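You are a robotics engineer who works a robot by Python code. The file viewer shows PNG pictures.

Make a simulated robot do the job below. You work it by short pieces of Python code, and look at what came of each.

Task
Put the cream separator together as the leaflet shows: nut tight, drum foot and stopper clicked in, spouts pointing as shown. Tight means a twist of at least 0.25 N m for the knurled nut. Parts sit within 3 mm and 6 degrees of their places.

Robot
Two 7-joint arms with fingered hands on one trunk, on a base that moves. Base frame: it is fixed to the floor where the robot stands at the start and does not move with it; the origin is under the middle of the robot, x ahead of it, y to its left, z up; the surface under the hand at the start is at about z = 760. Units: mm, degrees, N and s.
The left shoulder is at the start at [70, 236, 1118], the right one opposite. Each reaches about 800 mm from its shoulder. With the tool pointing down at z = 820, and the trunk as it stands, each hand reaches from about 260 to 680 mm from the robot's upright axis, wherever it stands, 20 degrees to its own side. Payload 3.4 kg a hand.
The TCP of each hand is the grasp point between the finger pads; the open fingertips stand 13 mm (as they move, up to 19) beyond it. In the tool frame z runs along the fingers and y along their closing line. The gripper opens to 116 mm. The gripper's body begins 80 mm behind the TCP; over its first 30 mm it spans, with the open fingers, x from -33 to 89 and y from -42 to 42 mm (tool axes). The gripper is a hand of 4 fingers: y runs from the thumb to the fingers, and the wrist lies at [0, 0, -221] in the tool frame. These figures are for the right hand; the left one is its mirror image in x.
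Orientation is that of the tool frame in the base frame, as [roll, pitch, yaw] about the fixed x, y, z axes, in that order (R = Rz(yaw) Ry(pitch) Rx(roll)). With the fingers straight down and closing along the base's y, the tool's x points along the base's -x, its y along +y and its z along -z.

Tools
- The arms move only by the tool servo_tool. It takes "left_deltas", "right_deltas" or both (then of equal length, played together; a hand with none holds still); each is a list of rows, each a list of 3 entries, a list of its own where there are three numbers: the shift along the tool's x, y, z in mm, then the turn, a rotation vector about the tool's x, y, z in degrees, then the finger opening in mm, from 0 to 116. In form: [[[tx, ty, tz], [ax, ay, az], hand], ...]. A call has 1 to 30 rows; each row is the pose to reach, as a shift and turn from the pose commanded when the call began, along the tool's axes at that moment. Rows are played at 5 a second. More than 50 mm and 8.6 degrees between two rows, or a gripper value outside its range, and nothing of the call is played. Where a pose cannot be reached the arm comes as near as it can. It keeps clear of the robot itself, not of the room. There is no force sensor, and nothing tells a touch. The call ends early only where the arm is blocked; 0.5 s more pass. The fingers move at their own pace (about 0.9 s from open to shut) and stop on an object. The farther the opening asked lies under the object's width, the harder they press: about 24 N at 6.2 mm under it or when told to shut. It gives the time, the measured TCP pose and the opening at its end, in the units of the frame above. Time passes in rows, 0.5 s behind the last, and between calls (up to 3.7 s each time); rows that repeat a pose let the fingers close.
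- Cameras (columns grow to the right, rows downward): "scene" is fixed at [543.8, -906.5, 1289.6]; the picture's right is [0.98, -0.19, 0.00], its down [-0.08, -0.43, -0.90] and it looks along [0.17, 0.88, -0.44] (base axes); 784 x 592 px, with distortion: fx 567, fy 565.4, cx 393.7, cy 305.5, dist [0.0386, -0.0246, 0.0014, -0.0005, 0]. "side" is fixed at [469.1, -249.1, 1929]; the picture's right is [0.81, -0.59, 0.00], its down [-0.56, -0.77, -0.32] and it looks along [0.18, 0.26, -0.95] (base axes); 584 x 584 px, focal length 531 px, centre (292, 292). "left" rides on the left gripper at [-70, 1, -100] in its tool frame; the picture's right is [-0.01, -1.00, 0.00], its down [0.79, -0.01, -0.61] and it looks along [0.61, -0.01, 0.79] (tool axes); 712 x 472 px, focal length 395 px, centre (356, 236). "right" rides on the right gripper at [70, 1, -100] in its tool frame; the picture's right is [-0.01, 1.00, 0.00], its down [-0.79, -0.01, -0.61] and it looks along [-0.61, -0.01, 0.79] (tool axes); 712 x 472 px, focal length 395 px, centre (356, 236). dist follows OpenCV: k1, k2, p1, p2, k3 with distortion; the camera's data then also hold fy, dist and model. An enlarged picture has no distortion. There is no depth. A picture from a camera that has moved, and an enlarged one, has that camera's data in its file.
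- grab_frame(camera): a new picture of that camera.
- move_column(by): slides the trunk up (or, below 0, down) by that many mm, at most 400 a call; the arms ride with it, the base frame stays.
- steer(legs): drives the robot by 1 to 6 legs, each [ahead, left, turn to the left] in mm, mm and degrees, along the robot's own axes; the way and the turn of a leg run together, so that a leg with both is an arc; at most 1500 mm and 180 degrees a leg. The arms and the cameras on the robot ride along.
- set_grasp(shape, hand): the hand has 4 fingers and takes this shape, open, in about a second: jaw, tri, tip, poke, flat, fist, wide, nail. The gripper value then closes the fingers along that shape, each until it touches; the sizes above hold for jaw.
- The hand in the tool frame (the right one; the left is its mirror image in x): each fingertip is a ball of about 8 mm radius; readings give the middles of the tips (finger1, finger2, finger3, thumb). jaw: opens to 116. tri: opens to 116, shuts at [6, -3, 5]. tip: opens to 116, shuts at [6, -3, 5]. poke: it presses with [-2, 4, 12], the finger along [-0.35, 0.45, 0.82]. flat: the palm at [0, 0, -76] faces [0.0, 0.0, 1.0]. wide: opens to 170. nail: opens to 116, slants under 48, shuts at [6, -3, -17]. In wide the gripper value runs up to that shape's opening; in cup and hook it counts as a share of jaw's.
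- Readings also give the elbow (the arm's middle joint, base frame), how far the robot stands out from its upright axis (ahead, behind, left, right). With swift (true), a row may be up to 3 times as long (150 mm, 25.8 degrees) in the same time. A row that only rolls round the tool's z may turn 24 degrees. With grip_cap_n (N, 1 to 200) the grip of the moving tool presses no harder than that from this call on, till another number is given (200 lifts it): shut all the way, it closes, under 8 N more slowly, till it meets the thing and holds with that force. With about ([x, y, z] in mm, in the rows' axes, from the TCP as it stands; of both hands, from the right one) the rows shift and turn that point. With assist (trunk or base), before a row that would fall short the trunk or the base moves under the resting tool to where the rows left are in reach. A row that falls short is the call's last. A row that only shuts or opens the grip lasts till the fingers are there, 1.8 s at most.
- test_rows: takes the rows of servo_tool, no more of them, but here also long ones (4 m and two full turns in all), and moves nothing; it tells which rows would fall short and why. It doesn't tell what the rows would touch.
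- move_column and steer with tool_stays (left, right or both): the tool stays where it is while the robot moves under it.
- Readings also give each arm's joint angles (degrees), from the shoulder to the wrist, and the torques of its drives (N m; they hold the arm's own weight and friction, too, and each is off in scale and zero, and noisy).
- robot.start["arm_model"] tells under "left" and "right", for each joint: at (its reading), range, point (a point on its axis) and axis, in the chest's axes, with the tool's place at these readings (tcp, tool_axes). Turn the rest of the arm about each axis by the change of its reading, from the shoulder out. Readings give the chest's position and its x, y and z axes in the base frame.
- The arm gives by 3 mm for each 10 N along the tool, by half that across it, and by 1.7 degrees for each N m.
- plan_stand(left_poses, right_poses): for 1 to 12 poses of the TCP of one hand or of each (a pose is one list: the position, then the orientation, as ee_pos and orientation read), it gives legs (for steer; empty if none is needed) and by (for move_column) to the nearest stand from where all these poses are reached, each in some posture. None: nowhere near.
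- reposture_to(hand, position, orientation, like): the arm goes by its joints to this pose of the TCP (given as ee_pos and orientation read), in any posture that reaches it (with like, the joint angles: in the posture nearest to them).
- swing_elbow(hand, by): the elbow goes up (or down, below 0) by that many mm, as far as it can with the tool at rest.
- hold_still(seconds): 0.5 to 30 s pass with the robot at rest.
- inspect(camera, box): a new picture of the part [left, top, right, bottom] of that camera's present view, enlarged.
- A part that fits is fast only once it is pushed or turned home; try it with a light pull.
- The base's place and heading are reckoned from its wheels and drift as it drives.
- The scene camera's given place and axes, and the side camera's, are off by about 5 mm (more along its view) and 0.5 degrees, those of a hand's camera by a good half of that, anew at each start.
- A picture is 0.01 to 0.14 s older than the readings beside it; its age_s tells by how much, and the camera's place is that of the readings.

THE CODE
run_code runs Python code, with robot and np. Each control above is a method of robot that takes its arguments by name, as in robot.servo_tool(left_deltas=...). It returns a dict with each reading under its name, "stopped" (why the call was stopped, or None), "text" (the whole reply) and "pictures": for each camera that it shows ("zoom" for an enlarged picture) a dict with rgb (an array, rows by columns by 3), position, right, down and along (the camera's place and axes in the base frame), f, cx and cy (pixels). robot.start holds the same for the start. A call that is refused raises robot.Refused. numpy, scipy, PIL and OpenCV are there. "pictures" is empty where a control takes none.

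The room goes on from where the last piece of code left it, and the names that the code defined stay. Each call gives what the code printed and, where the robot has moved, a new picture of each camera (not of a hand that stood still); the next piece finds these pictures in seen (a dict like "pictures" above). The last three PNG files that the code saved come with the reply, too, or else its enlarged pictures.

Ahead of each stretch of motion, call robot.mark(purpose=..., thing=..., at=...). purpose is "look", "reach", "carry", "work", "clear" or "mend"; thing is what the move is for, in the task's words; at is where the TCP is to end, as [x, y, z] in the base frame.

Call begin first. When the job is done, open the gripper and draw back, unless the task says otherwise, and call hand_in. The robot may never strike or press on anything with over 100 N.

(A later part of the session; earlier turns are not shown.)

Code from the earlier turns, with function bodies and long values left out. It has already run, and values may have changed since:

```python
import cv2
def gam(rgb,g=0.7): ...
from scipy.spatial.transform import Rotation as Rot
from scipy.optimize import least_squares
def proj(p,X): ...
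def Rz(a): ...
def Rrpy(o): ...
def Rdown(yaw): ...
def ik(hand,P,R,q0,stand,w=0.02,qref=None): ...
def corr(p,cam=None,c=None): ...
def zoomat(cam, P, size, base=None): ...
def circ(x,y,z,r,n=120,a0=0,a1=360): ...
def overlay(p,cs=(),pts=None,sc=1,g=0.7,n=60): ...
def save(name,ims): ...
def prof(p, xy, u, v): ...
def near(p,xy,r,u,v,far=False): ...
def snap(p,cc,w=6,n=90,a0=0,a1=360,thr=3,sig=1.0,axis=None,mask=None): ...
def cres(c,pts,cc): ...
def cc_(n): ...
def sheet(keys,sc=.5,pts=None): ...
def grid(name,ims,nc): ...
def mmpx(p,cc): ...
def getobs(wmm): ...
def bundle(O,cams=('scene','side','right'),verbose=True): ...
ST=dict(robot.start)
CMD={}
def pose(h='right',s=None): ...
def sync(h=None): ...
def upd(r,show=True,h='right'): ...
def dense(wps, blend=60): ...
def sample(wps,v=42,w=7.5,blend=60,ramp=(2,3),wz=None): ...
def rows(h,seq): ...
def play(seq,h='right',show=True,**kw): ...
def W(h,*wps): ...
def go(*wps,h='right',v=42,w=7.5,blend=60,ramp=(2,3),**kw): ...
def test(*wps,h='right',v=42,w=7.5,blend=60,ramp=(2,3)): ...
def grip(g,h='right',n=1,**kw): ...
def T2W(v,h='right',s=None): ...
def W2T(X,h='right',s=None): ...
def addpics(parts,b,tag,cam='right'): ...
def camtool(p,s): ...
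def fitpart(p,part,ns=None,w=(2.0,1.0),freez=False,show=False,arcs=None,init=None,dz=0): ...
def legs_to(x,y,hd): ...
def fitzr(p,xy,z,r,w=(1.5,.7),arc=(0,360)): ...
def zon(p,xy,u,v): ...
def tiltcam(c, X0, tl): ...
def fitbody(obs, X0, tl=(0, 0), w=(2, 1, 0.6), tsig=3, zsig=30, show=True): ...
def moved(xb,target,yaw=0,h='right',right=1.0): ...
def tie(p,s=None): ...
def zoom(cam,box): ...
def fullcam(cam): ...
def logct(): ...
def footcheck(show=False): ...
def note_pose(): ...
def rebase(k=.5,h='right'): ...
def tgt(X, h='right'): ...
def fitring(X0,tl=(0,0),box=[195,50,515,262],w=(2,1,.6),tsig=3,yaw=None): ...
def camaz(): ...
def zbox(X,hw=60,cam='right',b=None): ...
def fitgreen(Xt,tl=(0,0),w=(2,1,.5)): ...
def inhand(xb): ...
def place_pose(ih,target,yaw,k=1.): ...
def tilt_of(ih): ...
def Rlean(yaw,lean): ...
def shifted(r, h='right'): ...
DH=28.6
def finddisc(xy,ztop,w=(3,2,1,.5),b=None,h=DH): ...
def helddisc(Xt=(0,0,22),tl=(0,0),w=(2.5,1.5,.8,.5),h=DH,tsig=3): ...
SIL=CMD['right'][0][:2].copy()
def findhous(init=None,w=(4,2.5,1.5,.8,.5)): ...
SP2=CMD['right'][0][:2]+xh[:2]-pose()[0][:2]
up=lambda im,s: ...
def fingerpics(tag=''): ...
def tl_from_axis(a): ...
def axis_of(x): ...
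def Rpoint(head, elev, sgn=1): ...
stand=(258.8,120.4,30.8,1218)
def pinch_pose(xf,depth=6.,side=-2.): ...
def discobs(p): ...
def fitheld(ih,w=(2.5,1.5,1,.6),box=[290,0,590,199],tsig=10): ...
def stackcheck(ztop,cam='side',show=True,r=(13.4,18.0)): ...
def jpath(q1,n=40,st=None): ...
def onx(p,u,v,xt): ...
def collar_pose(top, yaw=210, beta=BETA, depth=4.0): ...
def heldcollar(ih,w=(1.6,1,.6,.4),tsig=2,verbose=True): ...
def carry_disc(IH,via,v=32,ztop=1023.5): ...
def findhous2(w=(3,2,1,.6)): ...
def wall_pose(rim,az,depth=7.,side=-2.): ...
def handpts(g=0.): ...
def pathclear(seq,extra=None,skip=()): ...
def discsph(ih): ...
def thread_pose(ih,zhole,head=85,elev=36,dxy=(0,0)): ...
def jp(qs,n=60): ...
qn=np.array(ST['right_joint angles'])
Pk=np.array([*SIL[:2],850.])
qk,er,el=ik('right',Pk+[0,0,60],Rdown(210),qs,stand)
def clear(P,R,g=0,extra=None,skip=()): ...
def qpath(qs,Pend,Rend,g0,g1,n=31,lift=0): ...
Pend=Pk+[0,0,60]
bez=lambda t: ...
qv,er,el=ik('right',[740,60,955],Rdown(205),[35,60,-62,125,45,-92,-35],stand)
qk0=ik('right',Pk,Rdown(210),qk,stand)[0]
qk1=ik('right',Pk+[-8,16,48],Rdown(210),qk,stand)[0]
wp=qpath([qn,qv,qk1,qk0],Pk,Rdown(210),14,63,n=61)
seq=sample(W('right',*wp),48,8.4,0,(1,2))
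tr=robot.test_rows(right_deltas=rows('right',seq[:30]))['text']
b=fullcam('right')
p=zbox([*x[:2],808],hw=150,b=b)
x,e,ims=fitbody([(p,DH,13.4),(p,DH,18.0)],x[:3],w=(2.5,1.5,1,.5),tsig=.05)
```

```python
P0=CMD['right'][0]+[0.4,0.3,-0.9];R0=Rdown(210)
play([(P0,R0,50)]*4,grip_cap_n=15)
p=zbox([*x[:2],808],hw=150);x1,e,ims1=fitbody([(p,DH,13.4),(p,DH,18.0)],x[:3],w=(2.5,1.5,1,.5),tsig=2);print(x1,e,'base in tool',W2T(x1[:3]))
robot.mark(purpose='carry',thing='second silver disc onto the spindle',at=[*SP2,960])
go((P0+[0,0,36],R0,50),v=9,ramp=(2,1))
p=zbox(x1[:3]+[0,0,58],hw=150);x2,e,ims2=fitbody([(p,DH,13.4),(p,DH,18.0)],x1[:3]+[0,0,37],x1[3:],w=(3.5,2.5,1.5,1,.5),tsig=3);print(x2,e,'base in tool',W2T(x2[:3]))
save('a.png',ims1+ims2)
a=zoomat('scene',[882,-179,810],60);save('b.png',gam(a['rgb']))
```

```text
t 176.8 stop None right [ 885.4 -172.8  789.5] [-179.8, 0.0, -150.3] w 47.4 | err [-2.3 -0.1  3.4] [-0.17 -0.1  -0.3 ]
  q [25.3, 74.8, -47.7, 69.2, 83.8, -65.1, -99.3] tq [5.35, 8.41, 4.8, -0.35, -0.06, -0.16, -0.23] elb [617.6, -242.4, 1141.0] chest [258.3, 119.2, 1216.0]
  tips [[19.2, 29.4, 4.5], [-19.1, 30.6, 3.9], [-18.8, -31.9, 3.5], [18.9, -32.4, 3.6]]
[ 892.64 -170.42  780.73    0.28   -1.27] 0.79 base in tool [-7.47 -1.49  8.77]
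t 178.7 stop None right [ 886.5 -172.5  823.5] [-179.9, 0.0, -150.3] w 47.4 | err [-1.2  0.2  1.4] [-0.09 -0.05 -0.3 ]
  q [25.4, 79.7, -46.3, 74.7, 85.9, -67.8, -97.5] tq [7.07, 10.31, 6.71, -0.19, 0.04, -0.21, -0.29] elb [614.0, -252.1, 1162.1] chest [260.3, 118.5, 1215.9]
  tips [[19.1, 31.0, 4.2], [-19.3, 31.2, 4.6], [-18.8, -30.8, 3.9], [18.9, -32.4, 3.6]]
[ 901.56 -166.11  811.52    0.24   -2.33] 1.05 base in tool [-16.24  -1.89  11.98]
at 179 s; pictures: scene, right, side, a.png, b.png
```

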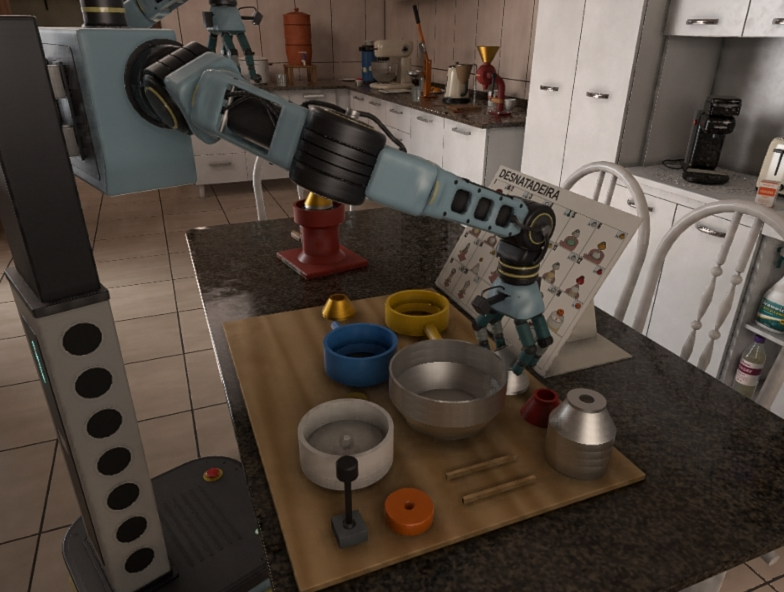

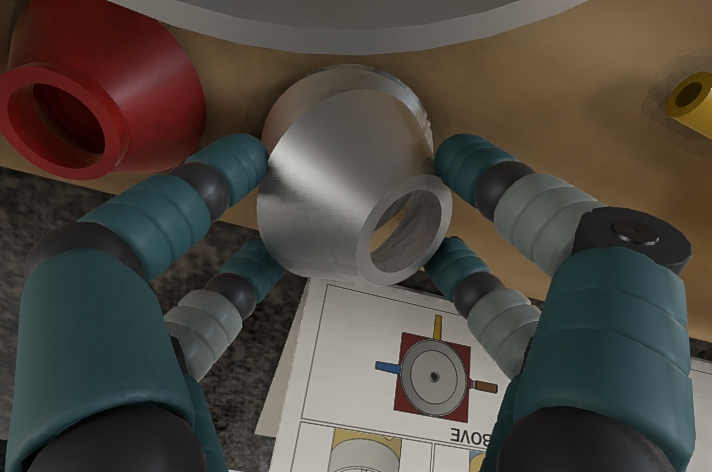

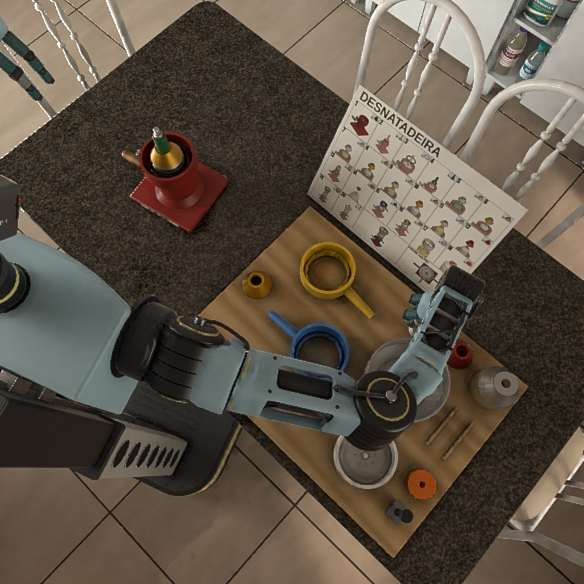

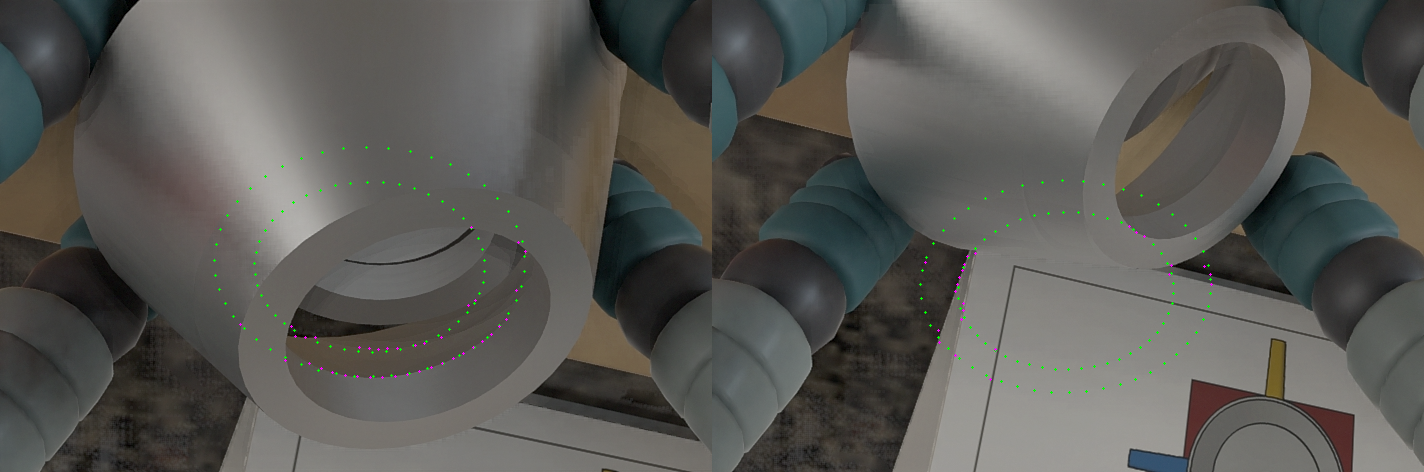

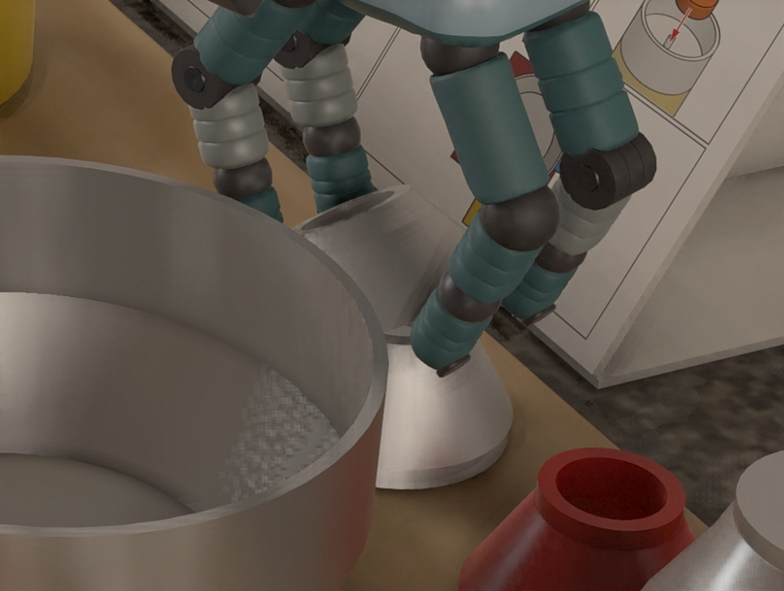

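```python
b=fullcam('right');p=zoom('right',[220,70,520,300]);c=corr(p)
def fitcirc(p,pts,r,X0,ax0):
    c=corr(p);pts=np.array(pts,float)
    def f(y): return cres(tiltcam(c,y[:3],y[3:]),pts,(0,0,0,r))
    s=least_squares(f,np.r_[X0,tl_from_axis(ax0)]);return s.x,np.abs(s.fun).max()
P,R=pose();ax0=R@np.array([-.1,.6,-.8]);ax0/=np.linalg.norm(ax0)
res=[]
bb=dict(b)
pts=[(432,175),(452,200),(440,245),(410,278),(378,286),(357,262),(367,215),(400,183)]
y,er=fitcirc(b,pts,18,T2W([0,15,-15]),ax0);print(y,er,R.T@axis_of(y))
x0=np.r_[y[:3]-DH*axis_of(y),y[3:]]
x,e,ims=fitbody([(p,DH,13.4),(p,DH,18.0)],x0[:3],x0[3:],w=(1.5,1,.5),tsig=20);print(x,e,inhand(x))
im=ims[0];q=tiltcam(c,x[:3],x[3:])
for u,v in proj(q,circ(0,0,0,33.7,n=72)): cv2.circle(im,(int(u),int(v)),1,(255,0,0),-1)
for u,v in proj(c,circ(888,-173,807.3,18,n=72)): cv2.circle(im,(int(u),int(v)),1,(255,255,0),-1)
save('a.png',up(im,1.5))
ih=inhand(x);a=ih[1];u_=np.cross(a,[1,0,0.]);u_/=np.linalg.norm(u_);v_=np.cross(a,u_)
rim=np.array([ih[0]+33.7*(np.cos(t)*u_+np.sin(t)*v_) for t in np.linspace(0,6.283,360)])
print('lowest rim (tool)',rim[rim[:,2].argmax()],'world',T2W(rim[rim[:,2].argmax()]))
for t in ST['right_fingertips']:
    d=np.array(t)-ih[0];h=d@a;r_=np.linalg.norm(d-h*a);print(t,'h',round(h,1),'r',round(r_,1),'to rim',round(np.hypot(h,r_-33.7),1),'to cone',round((r_-33.7+.55*h)*.876,1))
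```

```text
[ 877.82 -159.65  830.85  -28.59  -19.75] 0.9011194003566837 [ 0.05  0.57 -0.82]
[ 886.53 -173.38  807.42  -29.11  -18.99] 0.29 (array([ 0.42, -0.75, 16.08]), array([ 0.03,  0.57, -0.82]))
lowest rim (tool) [ 1.89 26.93 35.24] world [ 871.55 -150.1   788.21]
[19.1, 31.0, 4.2] h 28.4 r 26.3 to rim 29.4 to cone 7.2
[-19.3, 31.2, 4.6] h 26.9 r 28.6 to rim 27.4 to cone 8.5
[-18.8, -30.8, 3.9] h -7.7 r 36.9 to rim 8.3 to cone -0.9
[18.9, -32.4, 3.6] h -7.1 r 38.1 to rim 8.3 to cone 0.4
at 179 s; pictures: a.png
```

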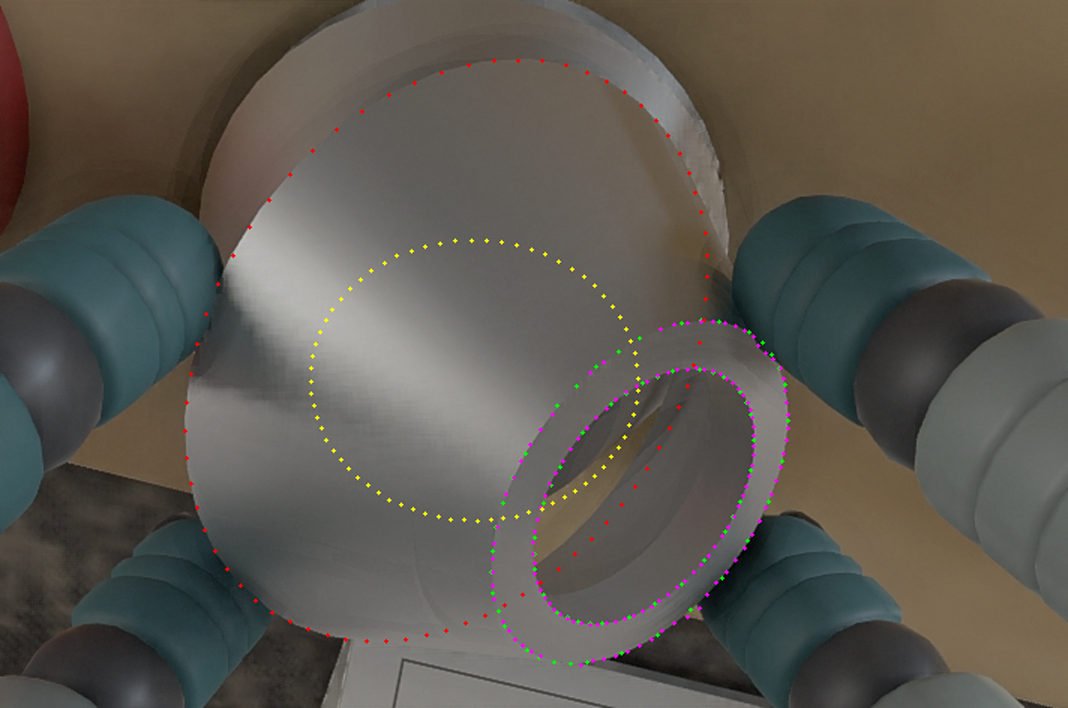

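```python
Pq=np.array([887.7,-172.7,789.3])
robot.mark(purpose='mend',thing='second silver disc, tilted in the fingers',at=Pq.tolist())
zs=[817,810,803,797,793,790.5,789.3];gs=[50,50,56,64,64,64,64]
play([(np.array([Pq[0],Pq[1],z]),R0,g) for z,g in zip(zs,gs)])
b=fullcam('right');p=zbox([888,-173,808],hw=150,b=b)
x,e,ims=fitbody([(p,DH,13.4),(p,DH,18.0)],[888.3,-173.8,786],w=(2.5,1.5,1,.5),tsig=.05);print(x,e,'base in tool',W2T(x[:3]));save('a.png',ims)
```

```text
t 180.7 stop None right [ 887.2 -172.8  789.9] [-179.9, -0.1, -150.3] w 62.6 | err [-0.5 -0.1  0.6] [-0.14  0.04 -0.3 ]
  q [24.9, 74.9, -47.1, 69.4, 83.7, -65.4, -99.2] tq [6.99, 9.75, 5.89, -0.05, -0.06, -0.09, -0.29] elb [618.6, -241.7, 1139.4] chest [260.2, 118.6, 1215.9]
  tips [[19.1, 39.0, 3.7], [-18.7, 39.4, 5.2], [-19.3, -39.0, 4.4], [18.8, -40.7, 3.4]]
[ 893.21 -171.05  780.06   -0.     -0.  ] 0.83 base in tool [-6.1  -1.44  9.83]
at 181 s; pictures: scene, right, side, a.png
```

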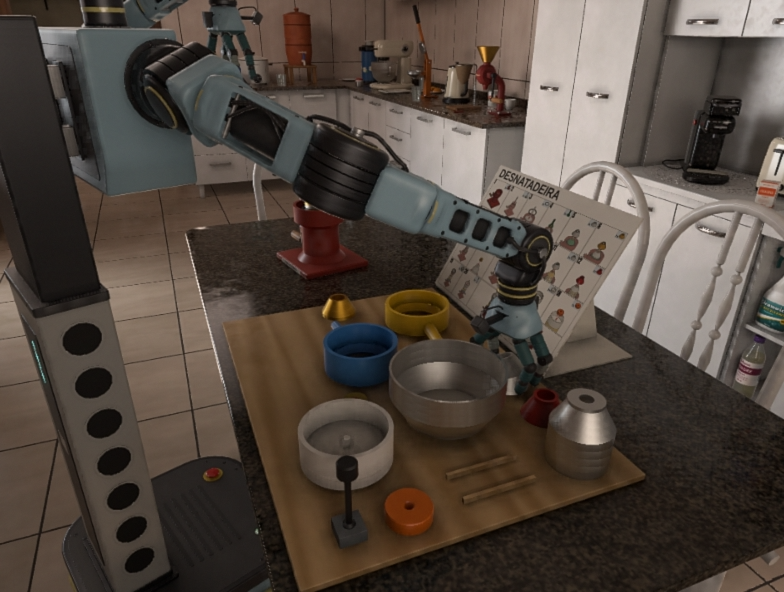

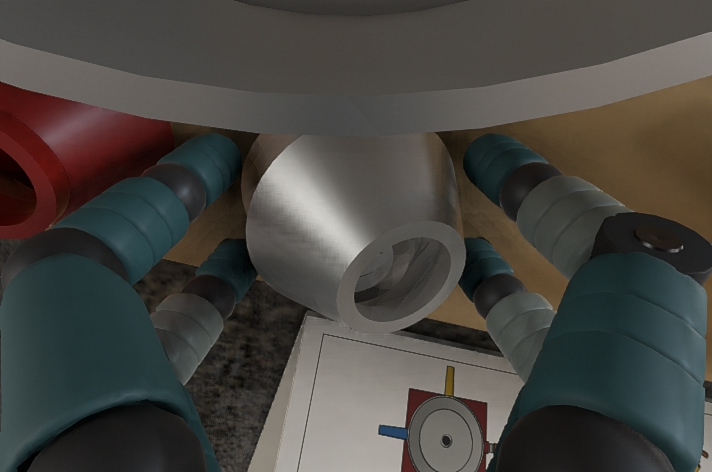

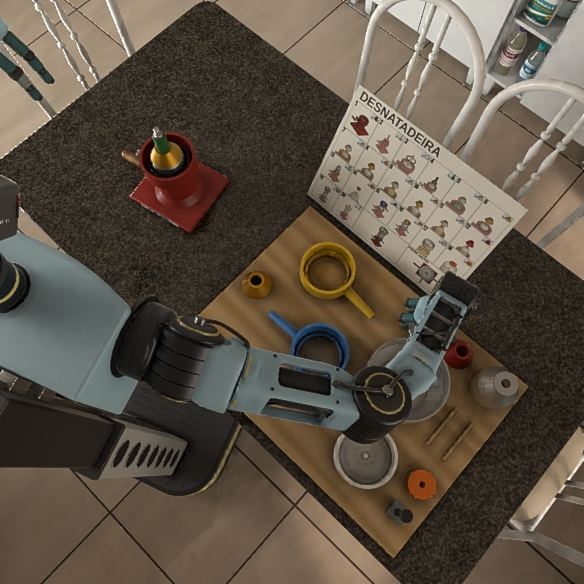

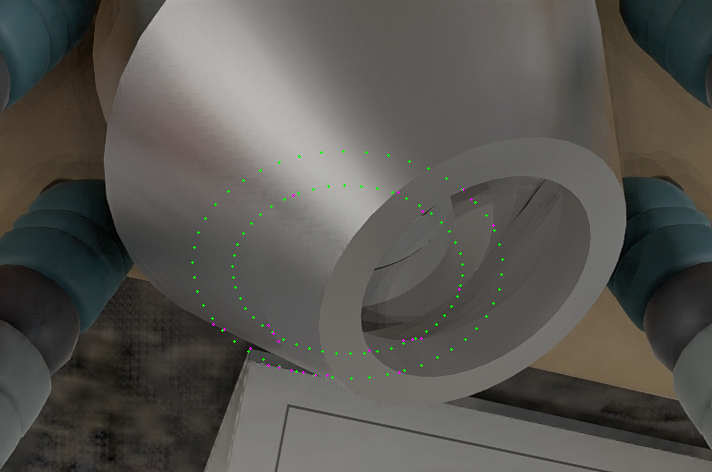

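```python
b=fullcam('right');p=zoom('right',[220,130,520,340]);c=corr(p)
P,R=pose();ax0=R@np.array([-.05,.35,-.9]);ax0/=np.linalg.norm(ax0)
pts=[(432,221),(465,250),(445,295),(410,322),(372,333),(337,302),(350,263),(385,233)]
y,er=fitcirc(b,pts,18,T2W([0,8,-28]),ax0);print(y,er,R.T@axis_of(y))
x0=np.r_[y[:3]-DH*axis_of(y),y[3:]]
x,e,ims=fitbody([(p,DH,13.4),(p,DH,18.0)],x0[:3],x0[3:],w=(1.5,1,.5),tsig=20);print(x,e,inhand(x),'tilt',np.hypot(*x[3:]))
im=ims[0];q=tiltcam(c,x[:3],x[3:])
for u,v in proj(q,circ(0,0,0,33.7,n=72)): cv2.circle(im,(int(u),int(v)),1,(255,0,0),-1)
save('a.png',up(im,1.5));XS2=x
ih=inhand(x);a=ih[1]
for t in ST['right_fingertips']:
    d=np.array(t)-ih[0];h=d@a;r_=np.linalg.norm(d-h*a);print(t,'h',round(h,1),'r',round(r_,1),'to rim',round(np.hypot(h,r_-33.7),1),'to cone',round((r_-33.7+.55*h)*.876,1))
a_=zoomat('scene',[882,-179,810],60);b_=zoomat('side',[882,-179,810],60);save('b.png',[gam(a_['rgb']),gam(b_['rgb'])])
```

```text
[ 880.24 -162.33  816.62  -20.67  -10.79] 0.7757688084569052 [-0.01  0.39 -0.92]
[ 885.6  -171.68  790.83  -19.28  -11.45] 0.32 (array([ 0.84,  1.76, -0.93]), array([ 0.01,  0.38, -0.93])) tilt 22.418871273150977
[19.1, 39.0, 3.7] h 10.0 r 40.5 to rim 12.1 to cone 10.8
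[-18.7, 39.4, 5.2] h 8.5 r 42.0 to rim 11.9 to cone 11.3
[-19.3, -39.0, 4.4] h -20.6 r 40.9 to rim 21.8 to cone -3.6
[18.8, -40.7, 3.4] h -20.0 r 41.8 to rim 21.6 to cone -2.5
at 181 s; pictures: a.png, b.png
```

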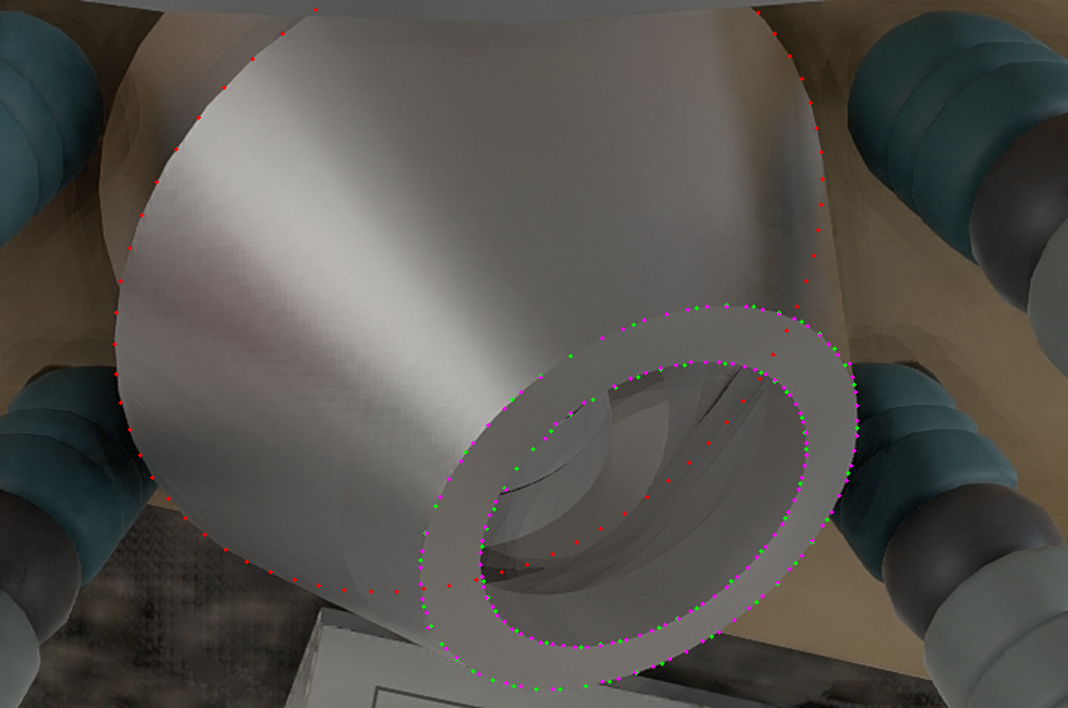

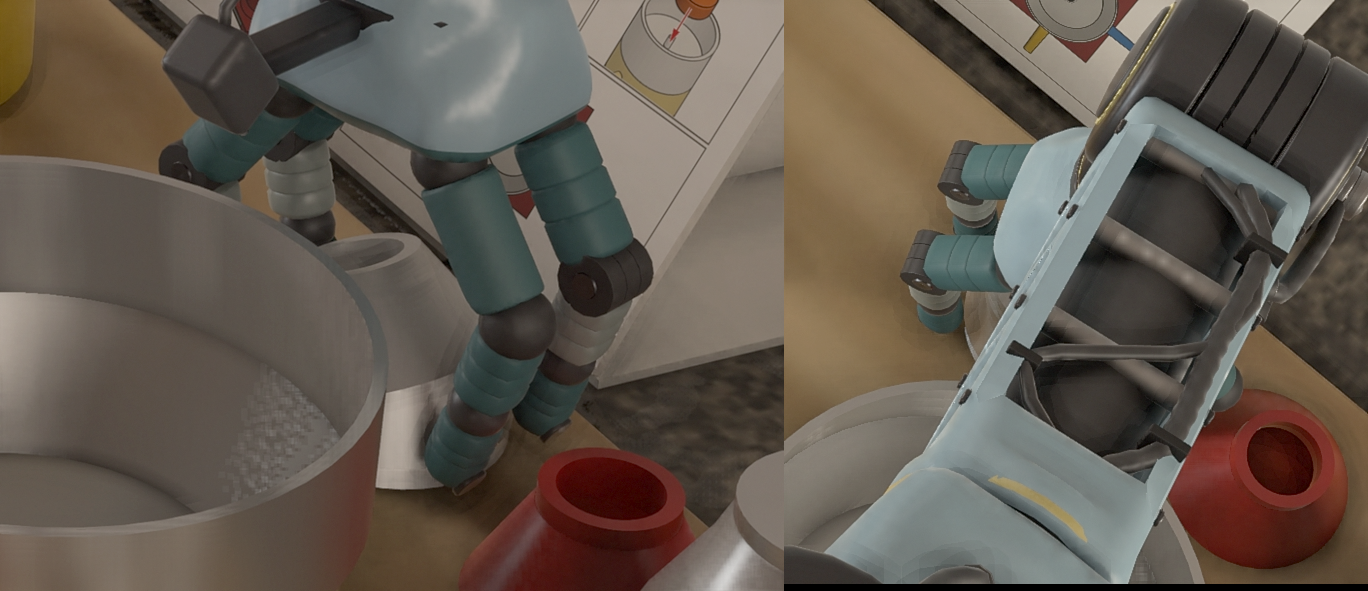

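```python
Z=lambda z:np.array([887.7,-172.7,z])
play([(Z(798),R0,64),(Z(808),R0,64),(Z(812),R0,56),(Z(812),R0,40),(Z(811),R0,33),(Z(809),R0,33),(Z(808),R0,33)],grip_cap_n=8)
b=fullcam('right');p=zoom('right',[220,130,520,340])
x,e,ims=fitbody([(p,DH,13.4),(p,DH,18.0)],[888.0,-173.5,786],w=(2.5,1.5,1,.5),tsig=3);print(x,e,'base in tool',W2T(x[:3]));save('a.png',ims)
```

```text
t 183.9 stop None right [ 888.3 -171.6  811.9] [-179.8, 0.0, -150.3] w 31.3 | err [0.6 1.1 3.9] [-0.17 -0.1  -0.3 ]
  q [25.1, 77.7, -46.1, 72.5, 84.7, -67.2, -98.1] tq [5.01, 7.84, 4.83, 0.46, 0.01, -0.02, -0.23] elb [618.4, -248.3, 1152.8] chest [258.2, 119.1, 1215.9]
  tips [[19.1, 22.2, 3.5], [-19.4, 23.2, 3.7], [-18.9, -22.4, 4.3], [19.2, -22.7, 3.6]]
[ 885.86 -169.17  788.01    9.64    3.59] 0.98 base in tool [ 0.92  3.41 23.88]
at 184 s; pictures: scene, right, side, a.png
```

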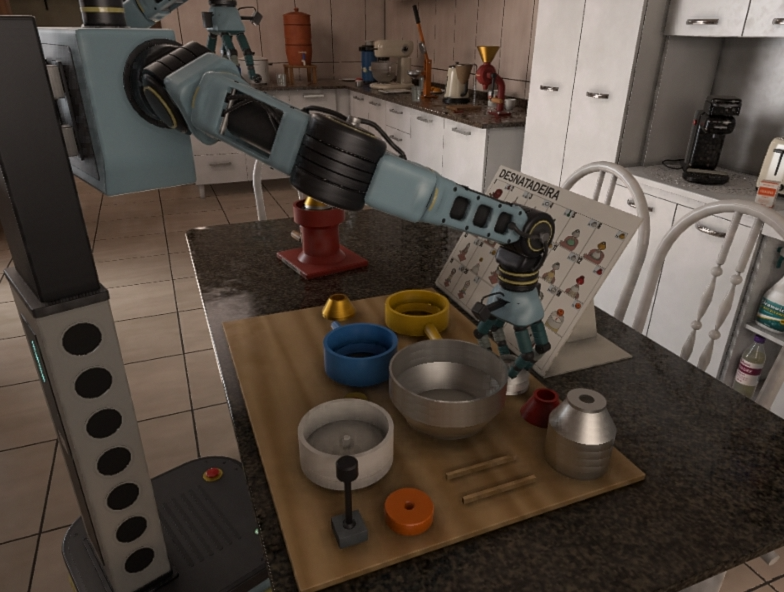

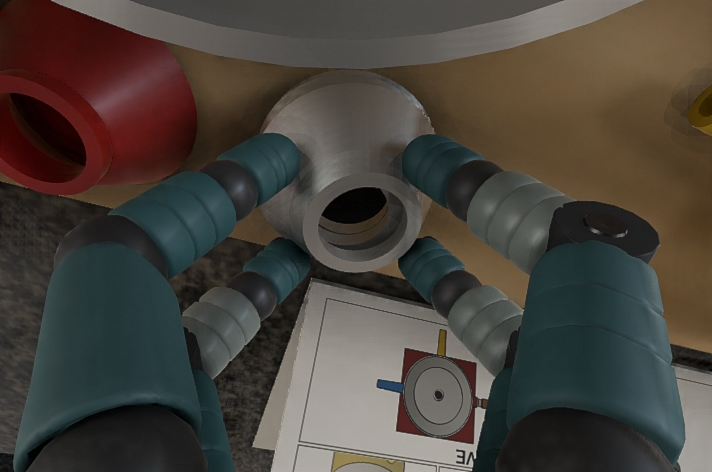

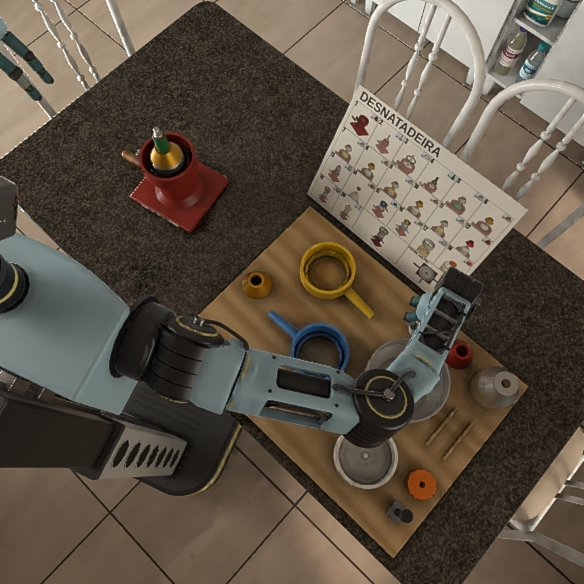

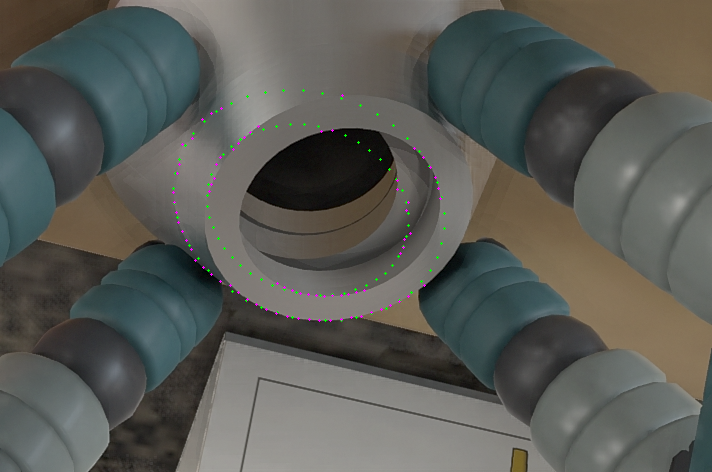

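```python
def fittop(pts,Xt,axt,box=[220,130,520,340]):
    b=fullcam('right');p=zoom('right',box);P,R=pose();a0=R@np.array(axt,float);a0/=np.linalg.norm(a0)
    y,er=fitcirc(b,pts,18,T2W(Xt),a0);x0=np.r_[y[:3]-DH*axis_of(y),y[3:]]
    x,e,ims=fitbody([(p,DH,13.4),(p,DH,18.0)],x0[:3],x0[3:],w=(1.5,1,.5),tsig=20);print(x,e,inhand(x),'tilt',np.hypot(*x[3:]));return x,ims
x,ims=fittop([(366,172),(405,184),(419,215),(400,255),(358,271),(318,257),(303,226),(322,187)],[0,2,-4],[0,.15,-1]);save('a.png',ims)
```

```text
[ 888.85 -173.24  787.12   -7.56   -5.33] 0.29 (array([ 0.34, -1.61, 24.78]), array([ 0.02,  0.16, -0.99])) tilt 9.252448784589884
at 184 s; pictures: a.png
```

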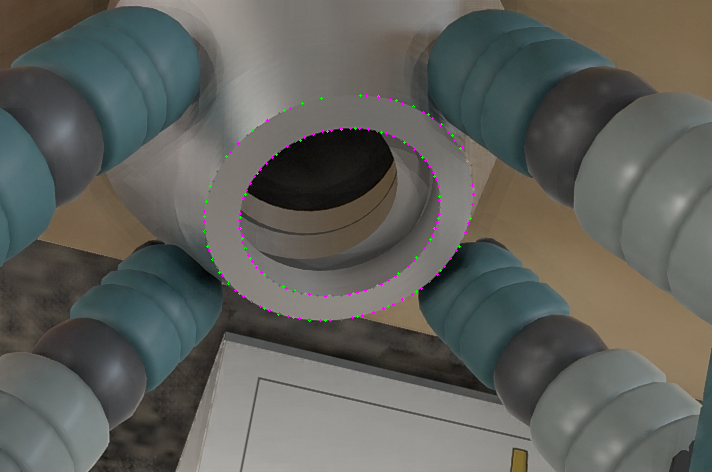

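```python
piv=x[:3]+(CMD['right'][0]-pose()[0])*[1,1,0];P0=CMD['right'][0].copy()
rv=-np.r_[x[3:],0]*1.15
def rolled(k): D=Rot.from_rotvec(np.radians(rv*k)).as_matrix();return piv+D@(P0-piv)-[0,0,1.0*k],D@R0
seq=[(*rolled(.35),33),(*rolled(.7),33),(*rolled(1),33),(*rolled(1),33),(*rolled(1),48)]
Pm,Rm=rolled(.5);seq+=[(Pm-[0,0,4],Rm,64),(Z(797),R0,64),(Z(791.5),R0,64),(Z(789.3),R0,64)]
play(seq)
p=zoom('right',[220,130,520,340])
x,e,ims=fitbody([(p,DH,13.4),(p,DH,18.0)],[888.0,-173.5,786],w=(2.5,1.5,1,.5),tsig=3);print(x,e,'base in tool',W2T(x[:3]));save('a.png',ims)
```

```text
t 186.7 stop None right [ 887.8 -172.   789.6] [179.8, 0.0, -149.9] w 63.9 | err [0.1 0.7 0.3] [0.17 0.1  0.1 ]
  q [24.5, 74.6, -46.2, 69.1, 83.8, -65.7, -99.9] tq [6.42, 9.81, 5.9, -0.11, -0.01, -0.08, -0.32] elb [617.6, -244.9, 1143.5] chest [259.9, 119.0, 1215.2]
  tips [[19.4, 39.9, 5.5], [-19.0, 39.3, 3.7], [-19.0, -39.9, 4.6], [19.4, -40.0, 5.1]]
[ 887.08 -172.65  785.09    0.03   -0.03] 0.34 base in tool [ 0.95 -0.22  4.51]
at 187 s; pictures: scene, right, side, a.png
```

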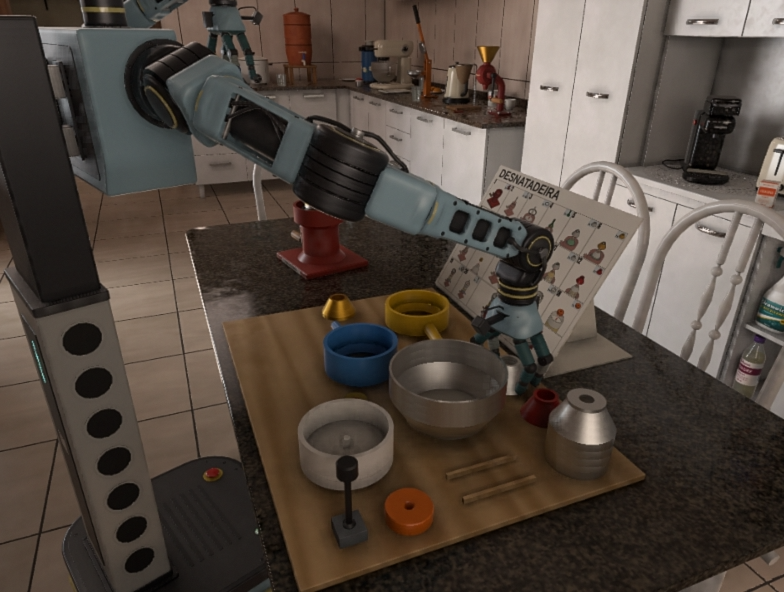

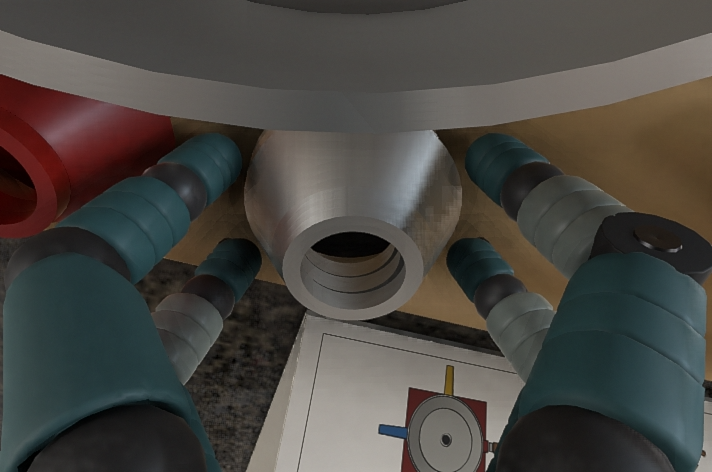

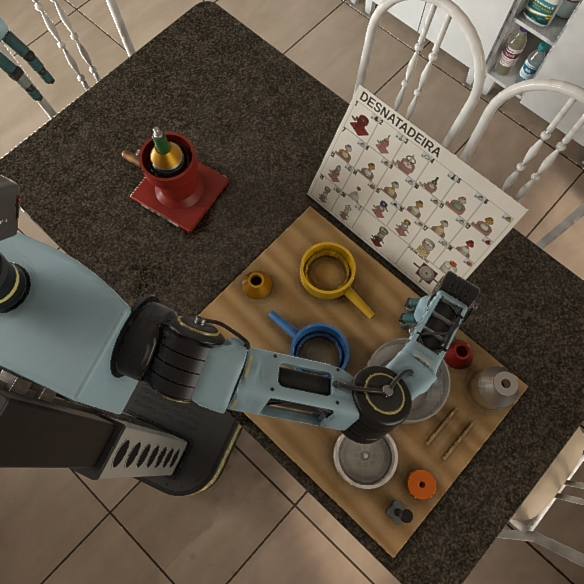

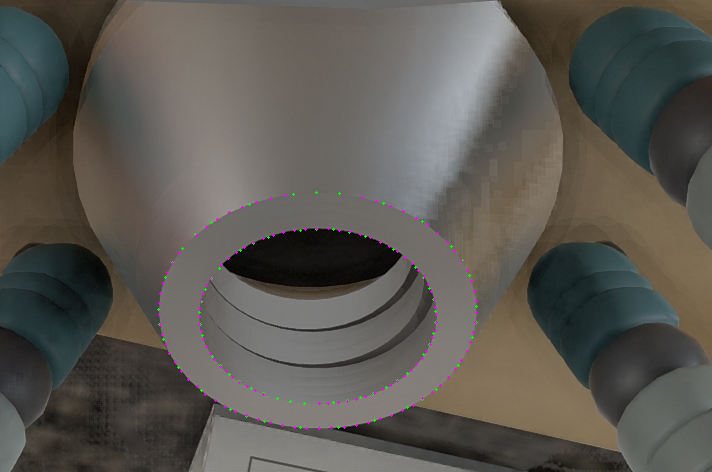

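```python
P0=CMD['right'][0]+R0@[0.8,-0.2,0.2]
robot.mark(purpose='reach',thing='second silver disc',at=P0.round(1).tolist())
play([(P0,R0,50)]*4,grip_cap_n=6)
def fitrim(Xt,tl=(0,0),w=(2,1.5,1,.5),box=[220,130,520,340]):
    p=zoom('right',box);x,e,ims=fitbody([(p,DH,13.4),(p,DH,18.0)],T2W(Xt),tl,w=w,tsig=4);ih=inhand(x);print('disc',x,e,'in tool',ih[0],ih[1]*100,'top',ih[0]+DH*ih[1]);return x,ih,ims
x1,ih1,ims1=fitrim([0,0,4.3])
if np.hypot(*x1[3:])<3:
    robot.mark(purpose='carry',thing='second silver disc onto the spindle',at=[*SP2,960])
    go((P0+[0,0,40],R0,50),v=10,ramp=(2,1))
    x2,ih2,ims2=fitrim(ih1[0],x1[3:]);save('a.png',ims1+ims2)
else: save('a.png',ims1)
```

```text
t 188.1 stop None right [ 886.5 -173.   789.8] [179.8, 0.1, -149.9] w 53.1 | err [-0.61  0.27  0.7 ] [0.22 0.01 0.1 ]
  q [24.2, 75.0, -46.2, 69.4, 84.0, -65.5, -99.9] tq [6.74, 9.75, 5.78, 0.25, 0.05, -0.27, -0.28] elb [618.4, -245.3, 1139.0] chest [259.8, 119.1, 1215.2]
  tips [[19.8, 33.8, 5.4], [-18.8, 34.0, 4.8], [-19.0, -35.5, 4.9], [18.9, -35.0, 5.3]]
disc [ 886.33 -173.17  785.23   -0.43    0.07] 0.36 in tool [ 0.24 -0.08  4.57] [ -0.65   0.93 -99.99] top [  0.05   0.19 -24.03]
t 189.8 stop None right [ 887.1 -173.7  829.8] [179.8, 0.1, -149.9] w 48.9 | err [-0.01 -0.43  0.7 ] [0.22 0.01 0.1 ]
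  q [24.5, 80.3, -44.6, 75.2, 86.2, -68.7, -97.9] tq [7.24, 10.87, 6.75, 0.09, 0.09, -0.28, -0.32] elb [611.5, -255.6, 1160.4] chest [259.8, 119.1, 1215.2]
  tips [[18.9, 32.4, 5.4], [-19.0, 33.2, 4.8], [-19.3, -31.6, 5.3], [19.4, -33.2, 5.2]]
disc [ 885.03 -179.15  829.02   -7.92   -2.79] 1.38 in tool [ 4.53 -3.68  0.76] [ -2.89  14.7  -98.87] top [  3.7    0.52 -27.52]
at 190 s; pictures: scene, right, side, a.png
```

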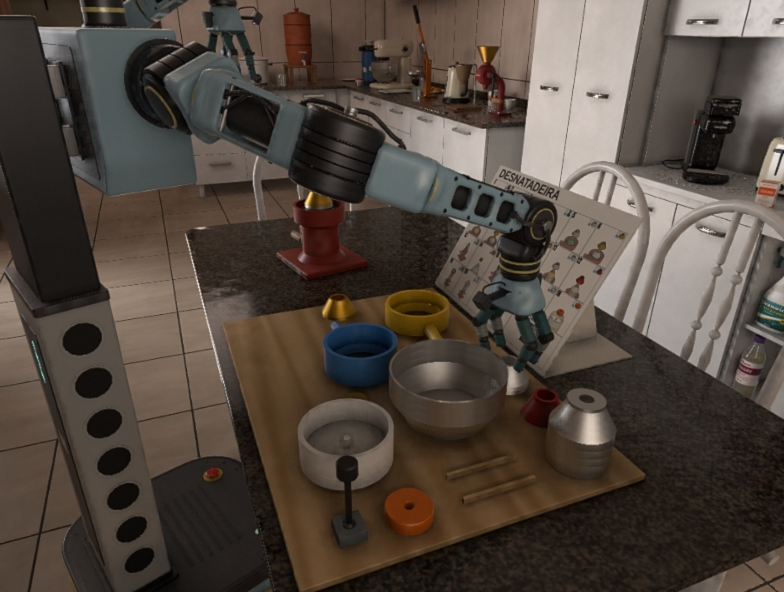

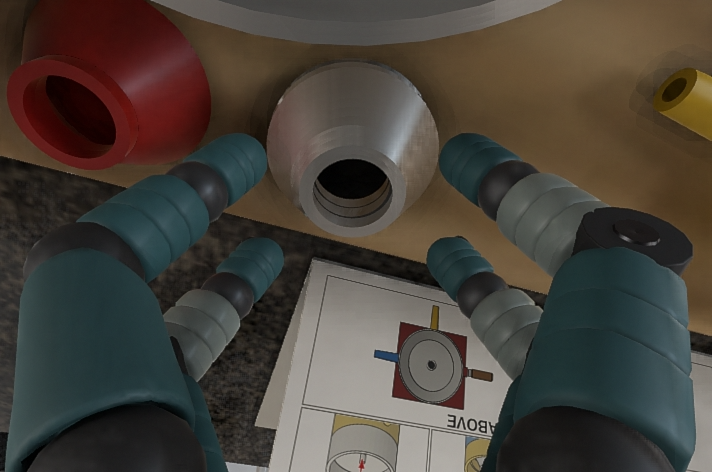

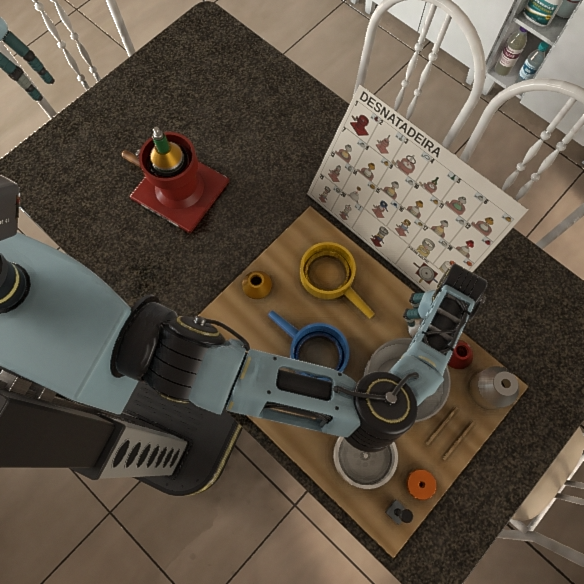

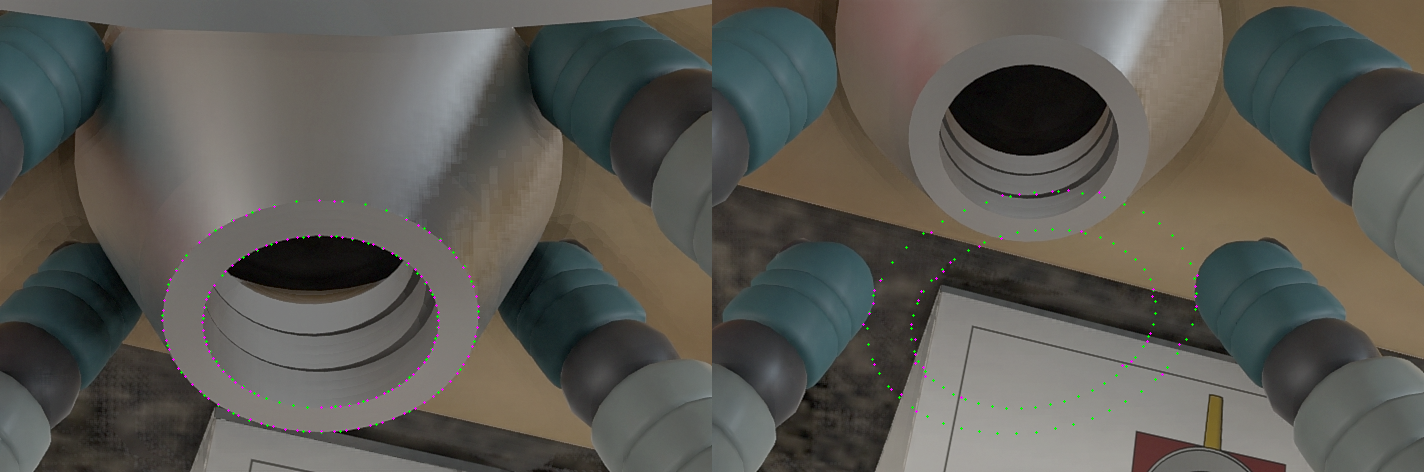

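```python
x,e,ims=finddisc([887,-173],814.3);print(x,e,W2T(x[:3]))
Pq=np.array([P0[0],P0[1],787.3])+R0@[W2T(x[:3])[0],W2T(x[:3])[1],0]*0.5
robot.mark(purpose='mend',thing='second silver disc, grip anew',at=Pq.round(1).tolist())
play([(Pq+[0,0,dz],R0,63) for dz in(36,24,13,5,1,0)],show=False)
x0,ih0,ims0=fitrim([0,0,2.7])
play([(Pq,R0,40)]*5,grip_cap_n=2.5)
x1,ih1,ims1=fitrim(ih0[0]);save('a.png',ims0+ims1)
```

```text
[ 887.18 -174.14  785.71    0.     -0.  ] 0.51 [ 0.22 -0.57 44.09]
disc [ 886.6  -173.09  784.85    0.11   -0.11] 0.38 in tool [-0.2   0.35  2.95] [   0.09    0.29 -100.  ] top [ -0.17   0.43 -25.65]
t 193.1 stop None right [ 886.8 -173.3  787.7] [179.8, 0.1, -149.9] w 53.8 | err [-0.35  0.28  0.4 ] [0.22 0.01 0.1 ]
  q [23.8, 74.5, -45.6, 69.0, 83.7, -65.6, -100.1] tq [6.91, 10.38, 6.12, 0.17, 0.0, -0.21, -0.25] elb [615.6, -244.6, 1140.8] chest [259.9, 119.0, 1215.2]
  tips [[18.6, 35.5, 5.9], [-19.0, 35.4, 5.1], [-18.9, -34.8, 5.7], [18.9, -35.0, 3.9]]
disc [ 886.54 -173.17  785.36   -0.25   -0.42] 0.37 in tool [0.17 0.24 2.34] [  0.23   1.1  -99.99] top [  0.23   0.55 -26.26]
at 193 s; pictures: scene, right, side, a.png
```

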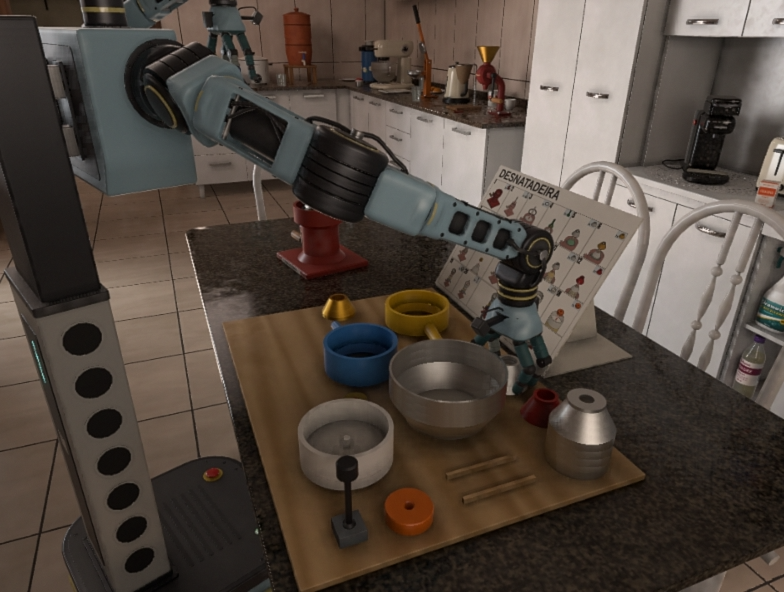

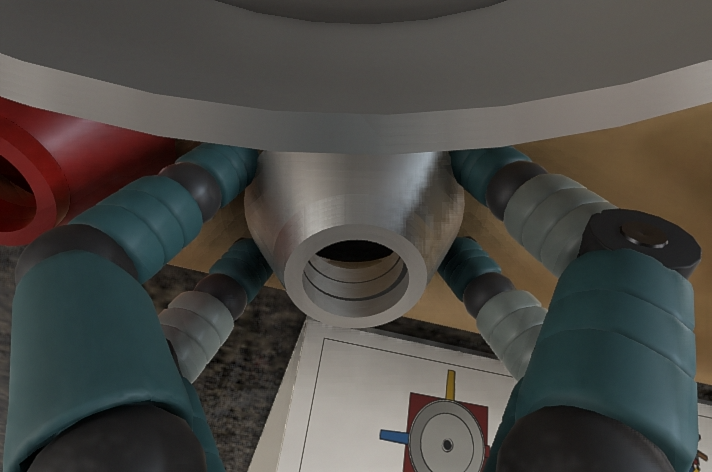

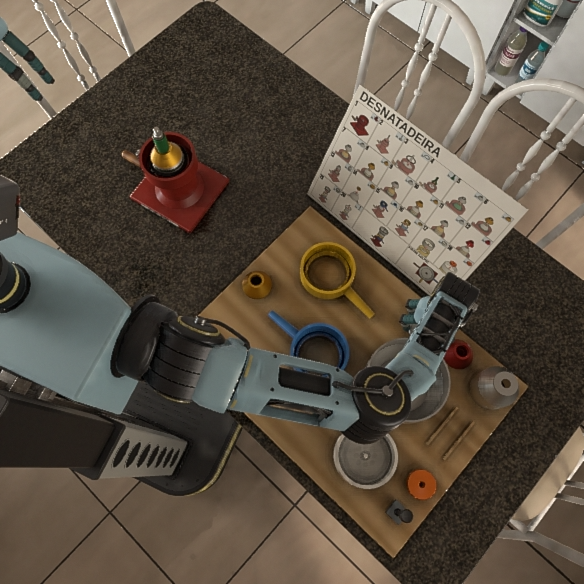

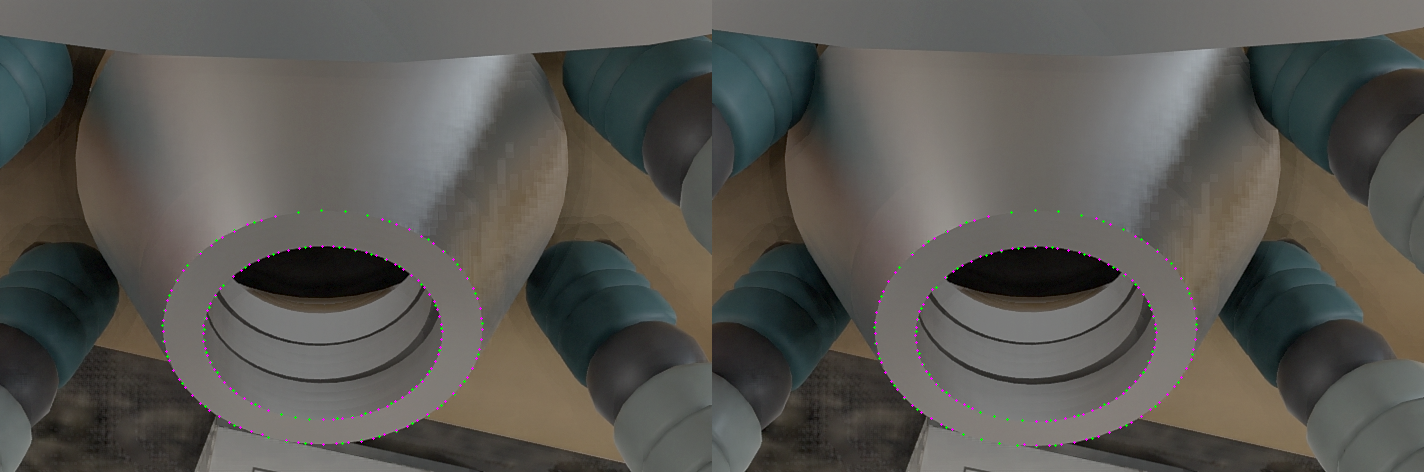

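```python
robot.mark(purpose='carry',thing='second silver disc onto the spindle',at=[*SP2,960])
play([(Pq+[0,0,dz],R0,40) for dz in(1.5,4,8,12)])
x2,ih2,ims2=fitrim(ih1[0],x1[3:]);save('a.png',ims1+ims2)
```

```text
t 194.4 stop None right [ 888.  -174.7  799.9] [179.8, 0.1, -149.9] w 53.8 | err [ 0.85 -1.12  0.6 ] [0.22 0.01 0.1 ]
  q [23.7, 76.2, -45.1, 70.9, 84.4, -66.4, -99.5] tq [7.18, 11.12, 6.29, 0.33, 0.02, -0.28, -0.31] elb [617.4, -246.3, 1148.1] chest [259.8, 119.0, 1215.2]
  tips [[18.6, 35.5, 5.9], [-19.0, 35.4, 5.1], [-18.9, -34.8, 5.7], [18.9, -35.0, 3.9]]
disc [ 887.74 -174.6   797.57   -0.31   -0.43] 0.41 in tool [0.18 0.21 2.33] [  0.21   1.2  -99.99] top [  0.24   0.55 -26.27]
at 194 s; pictures: scene, right, side, a.png
```

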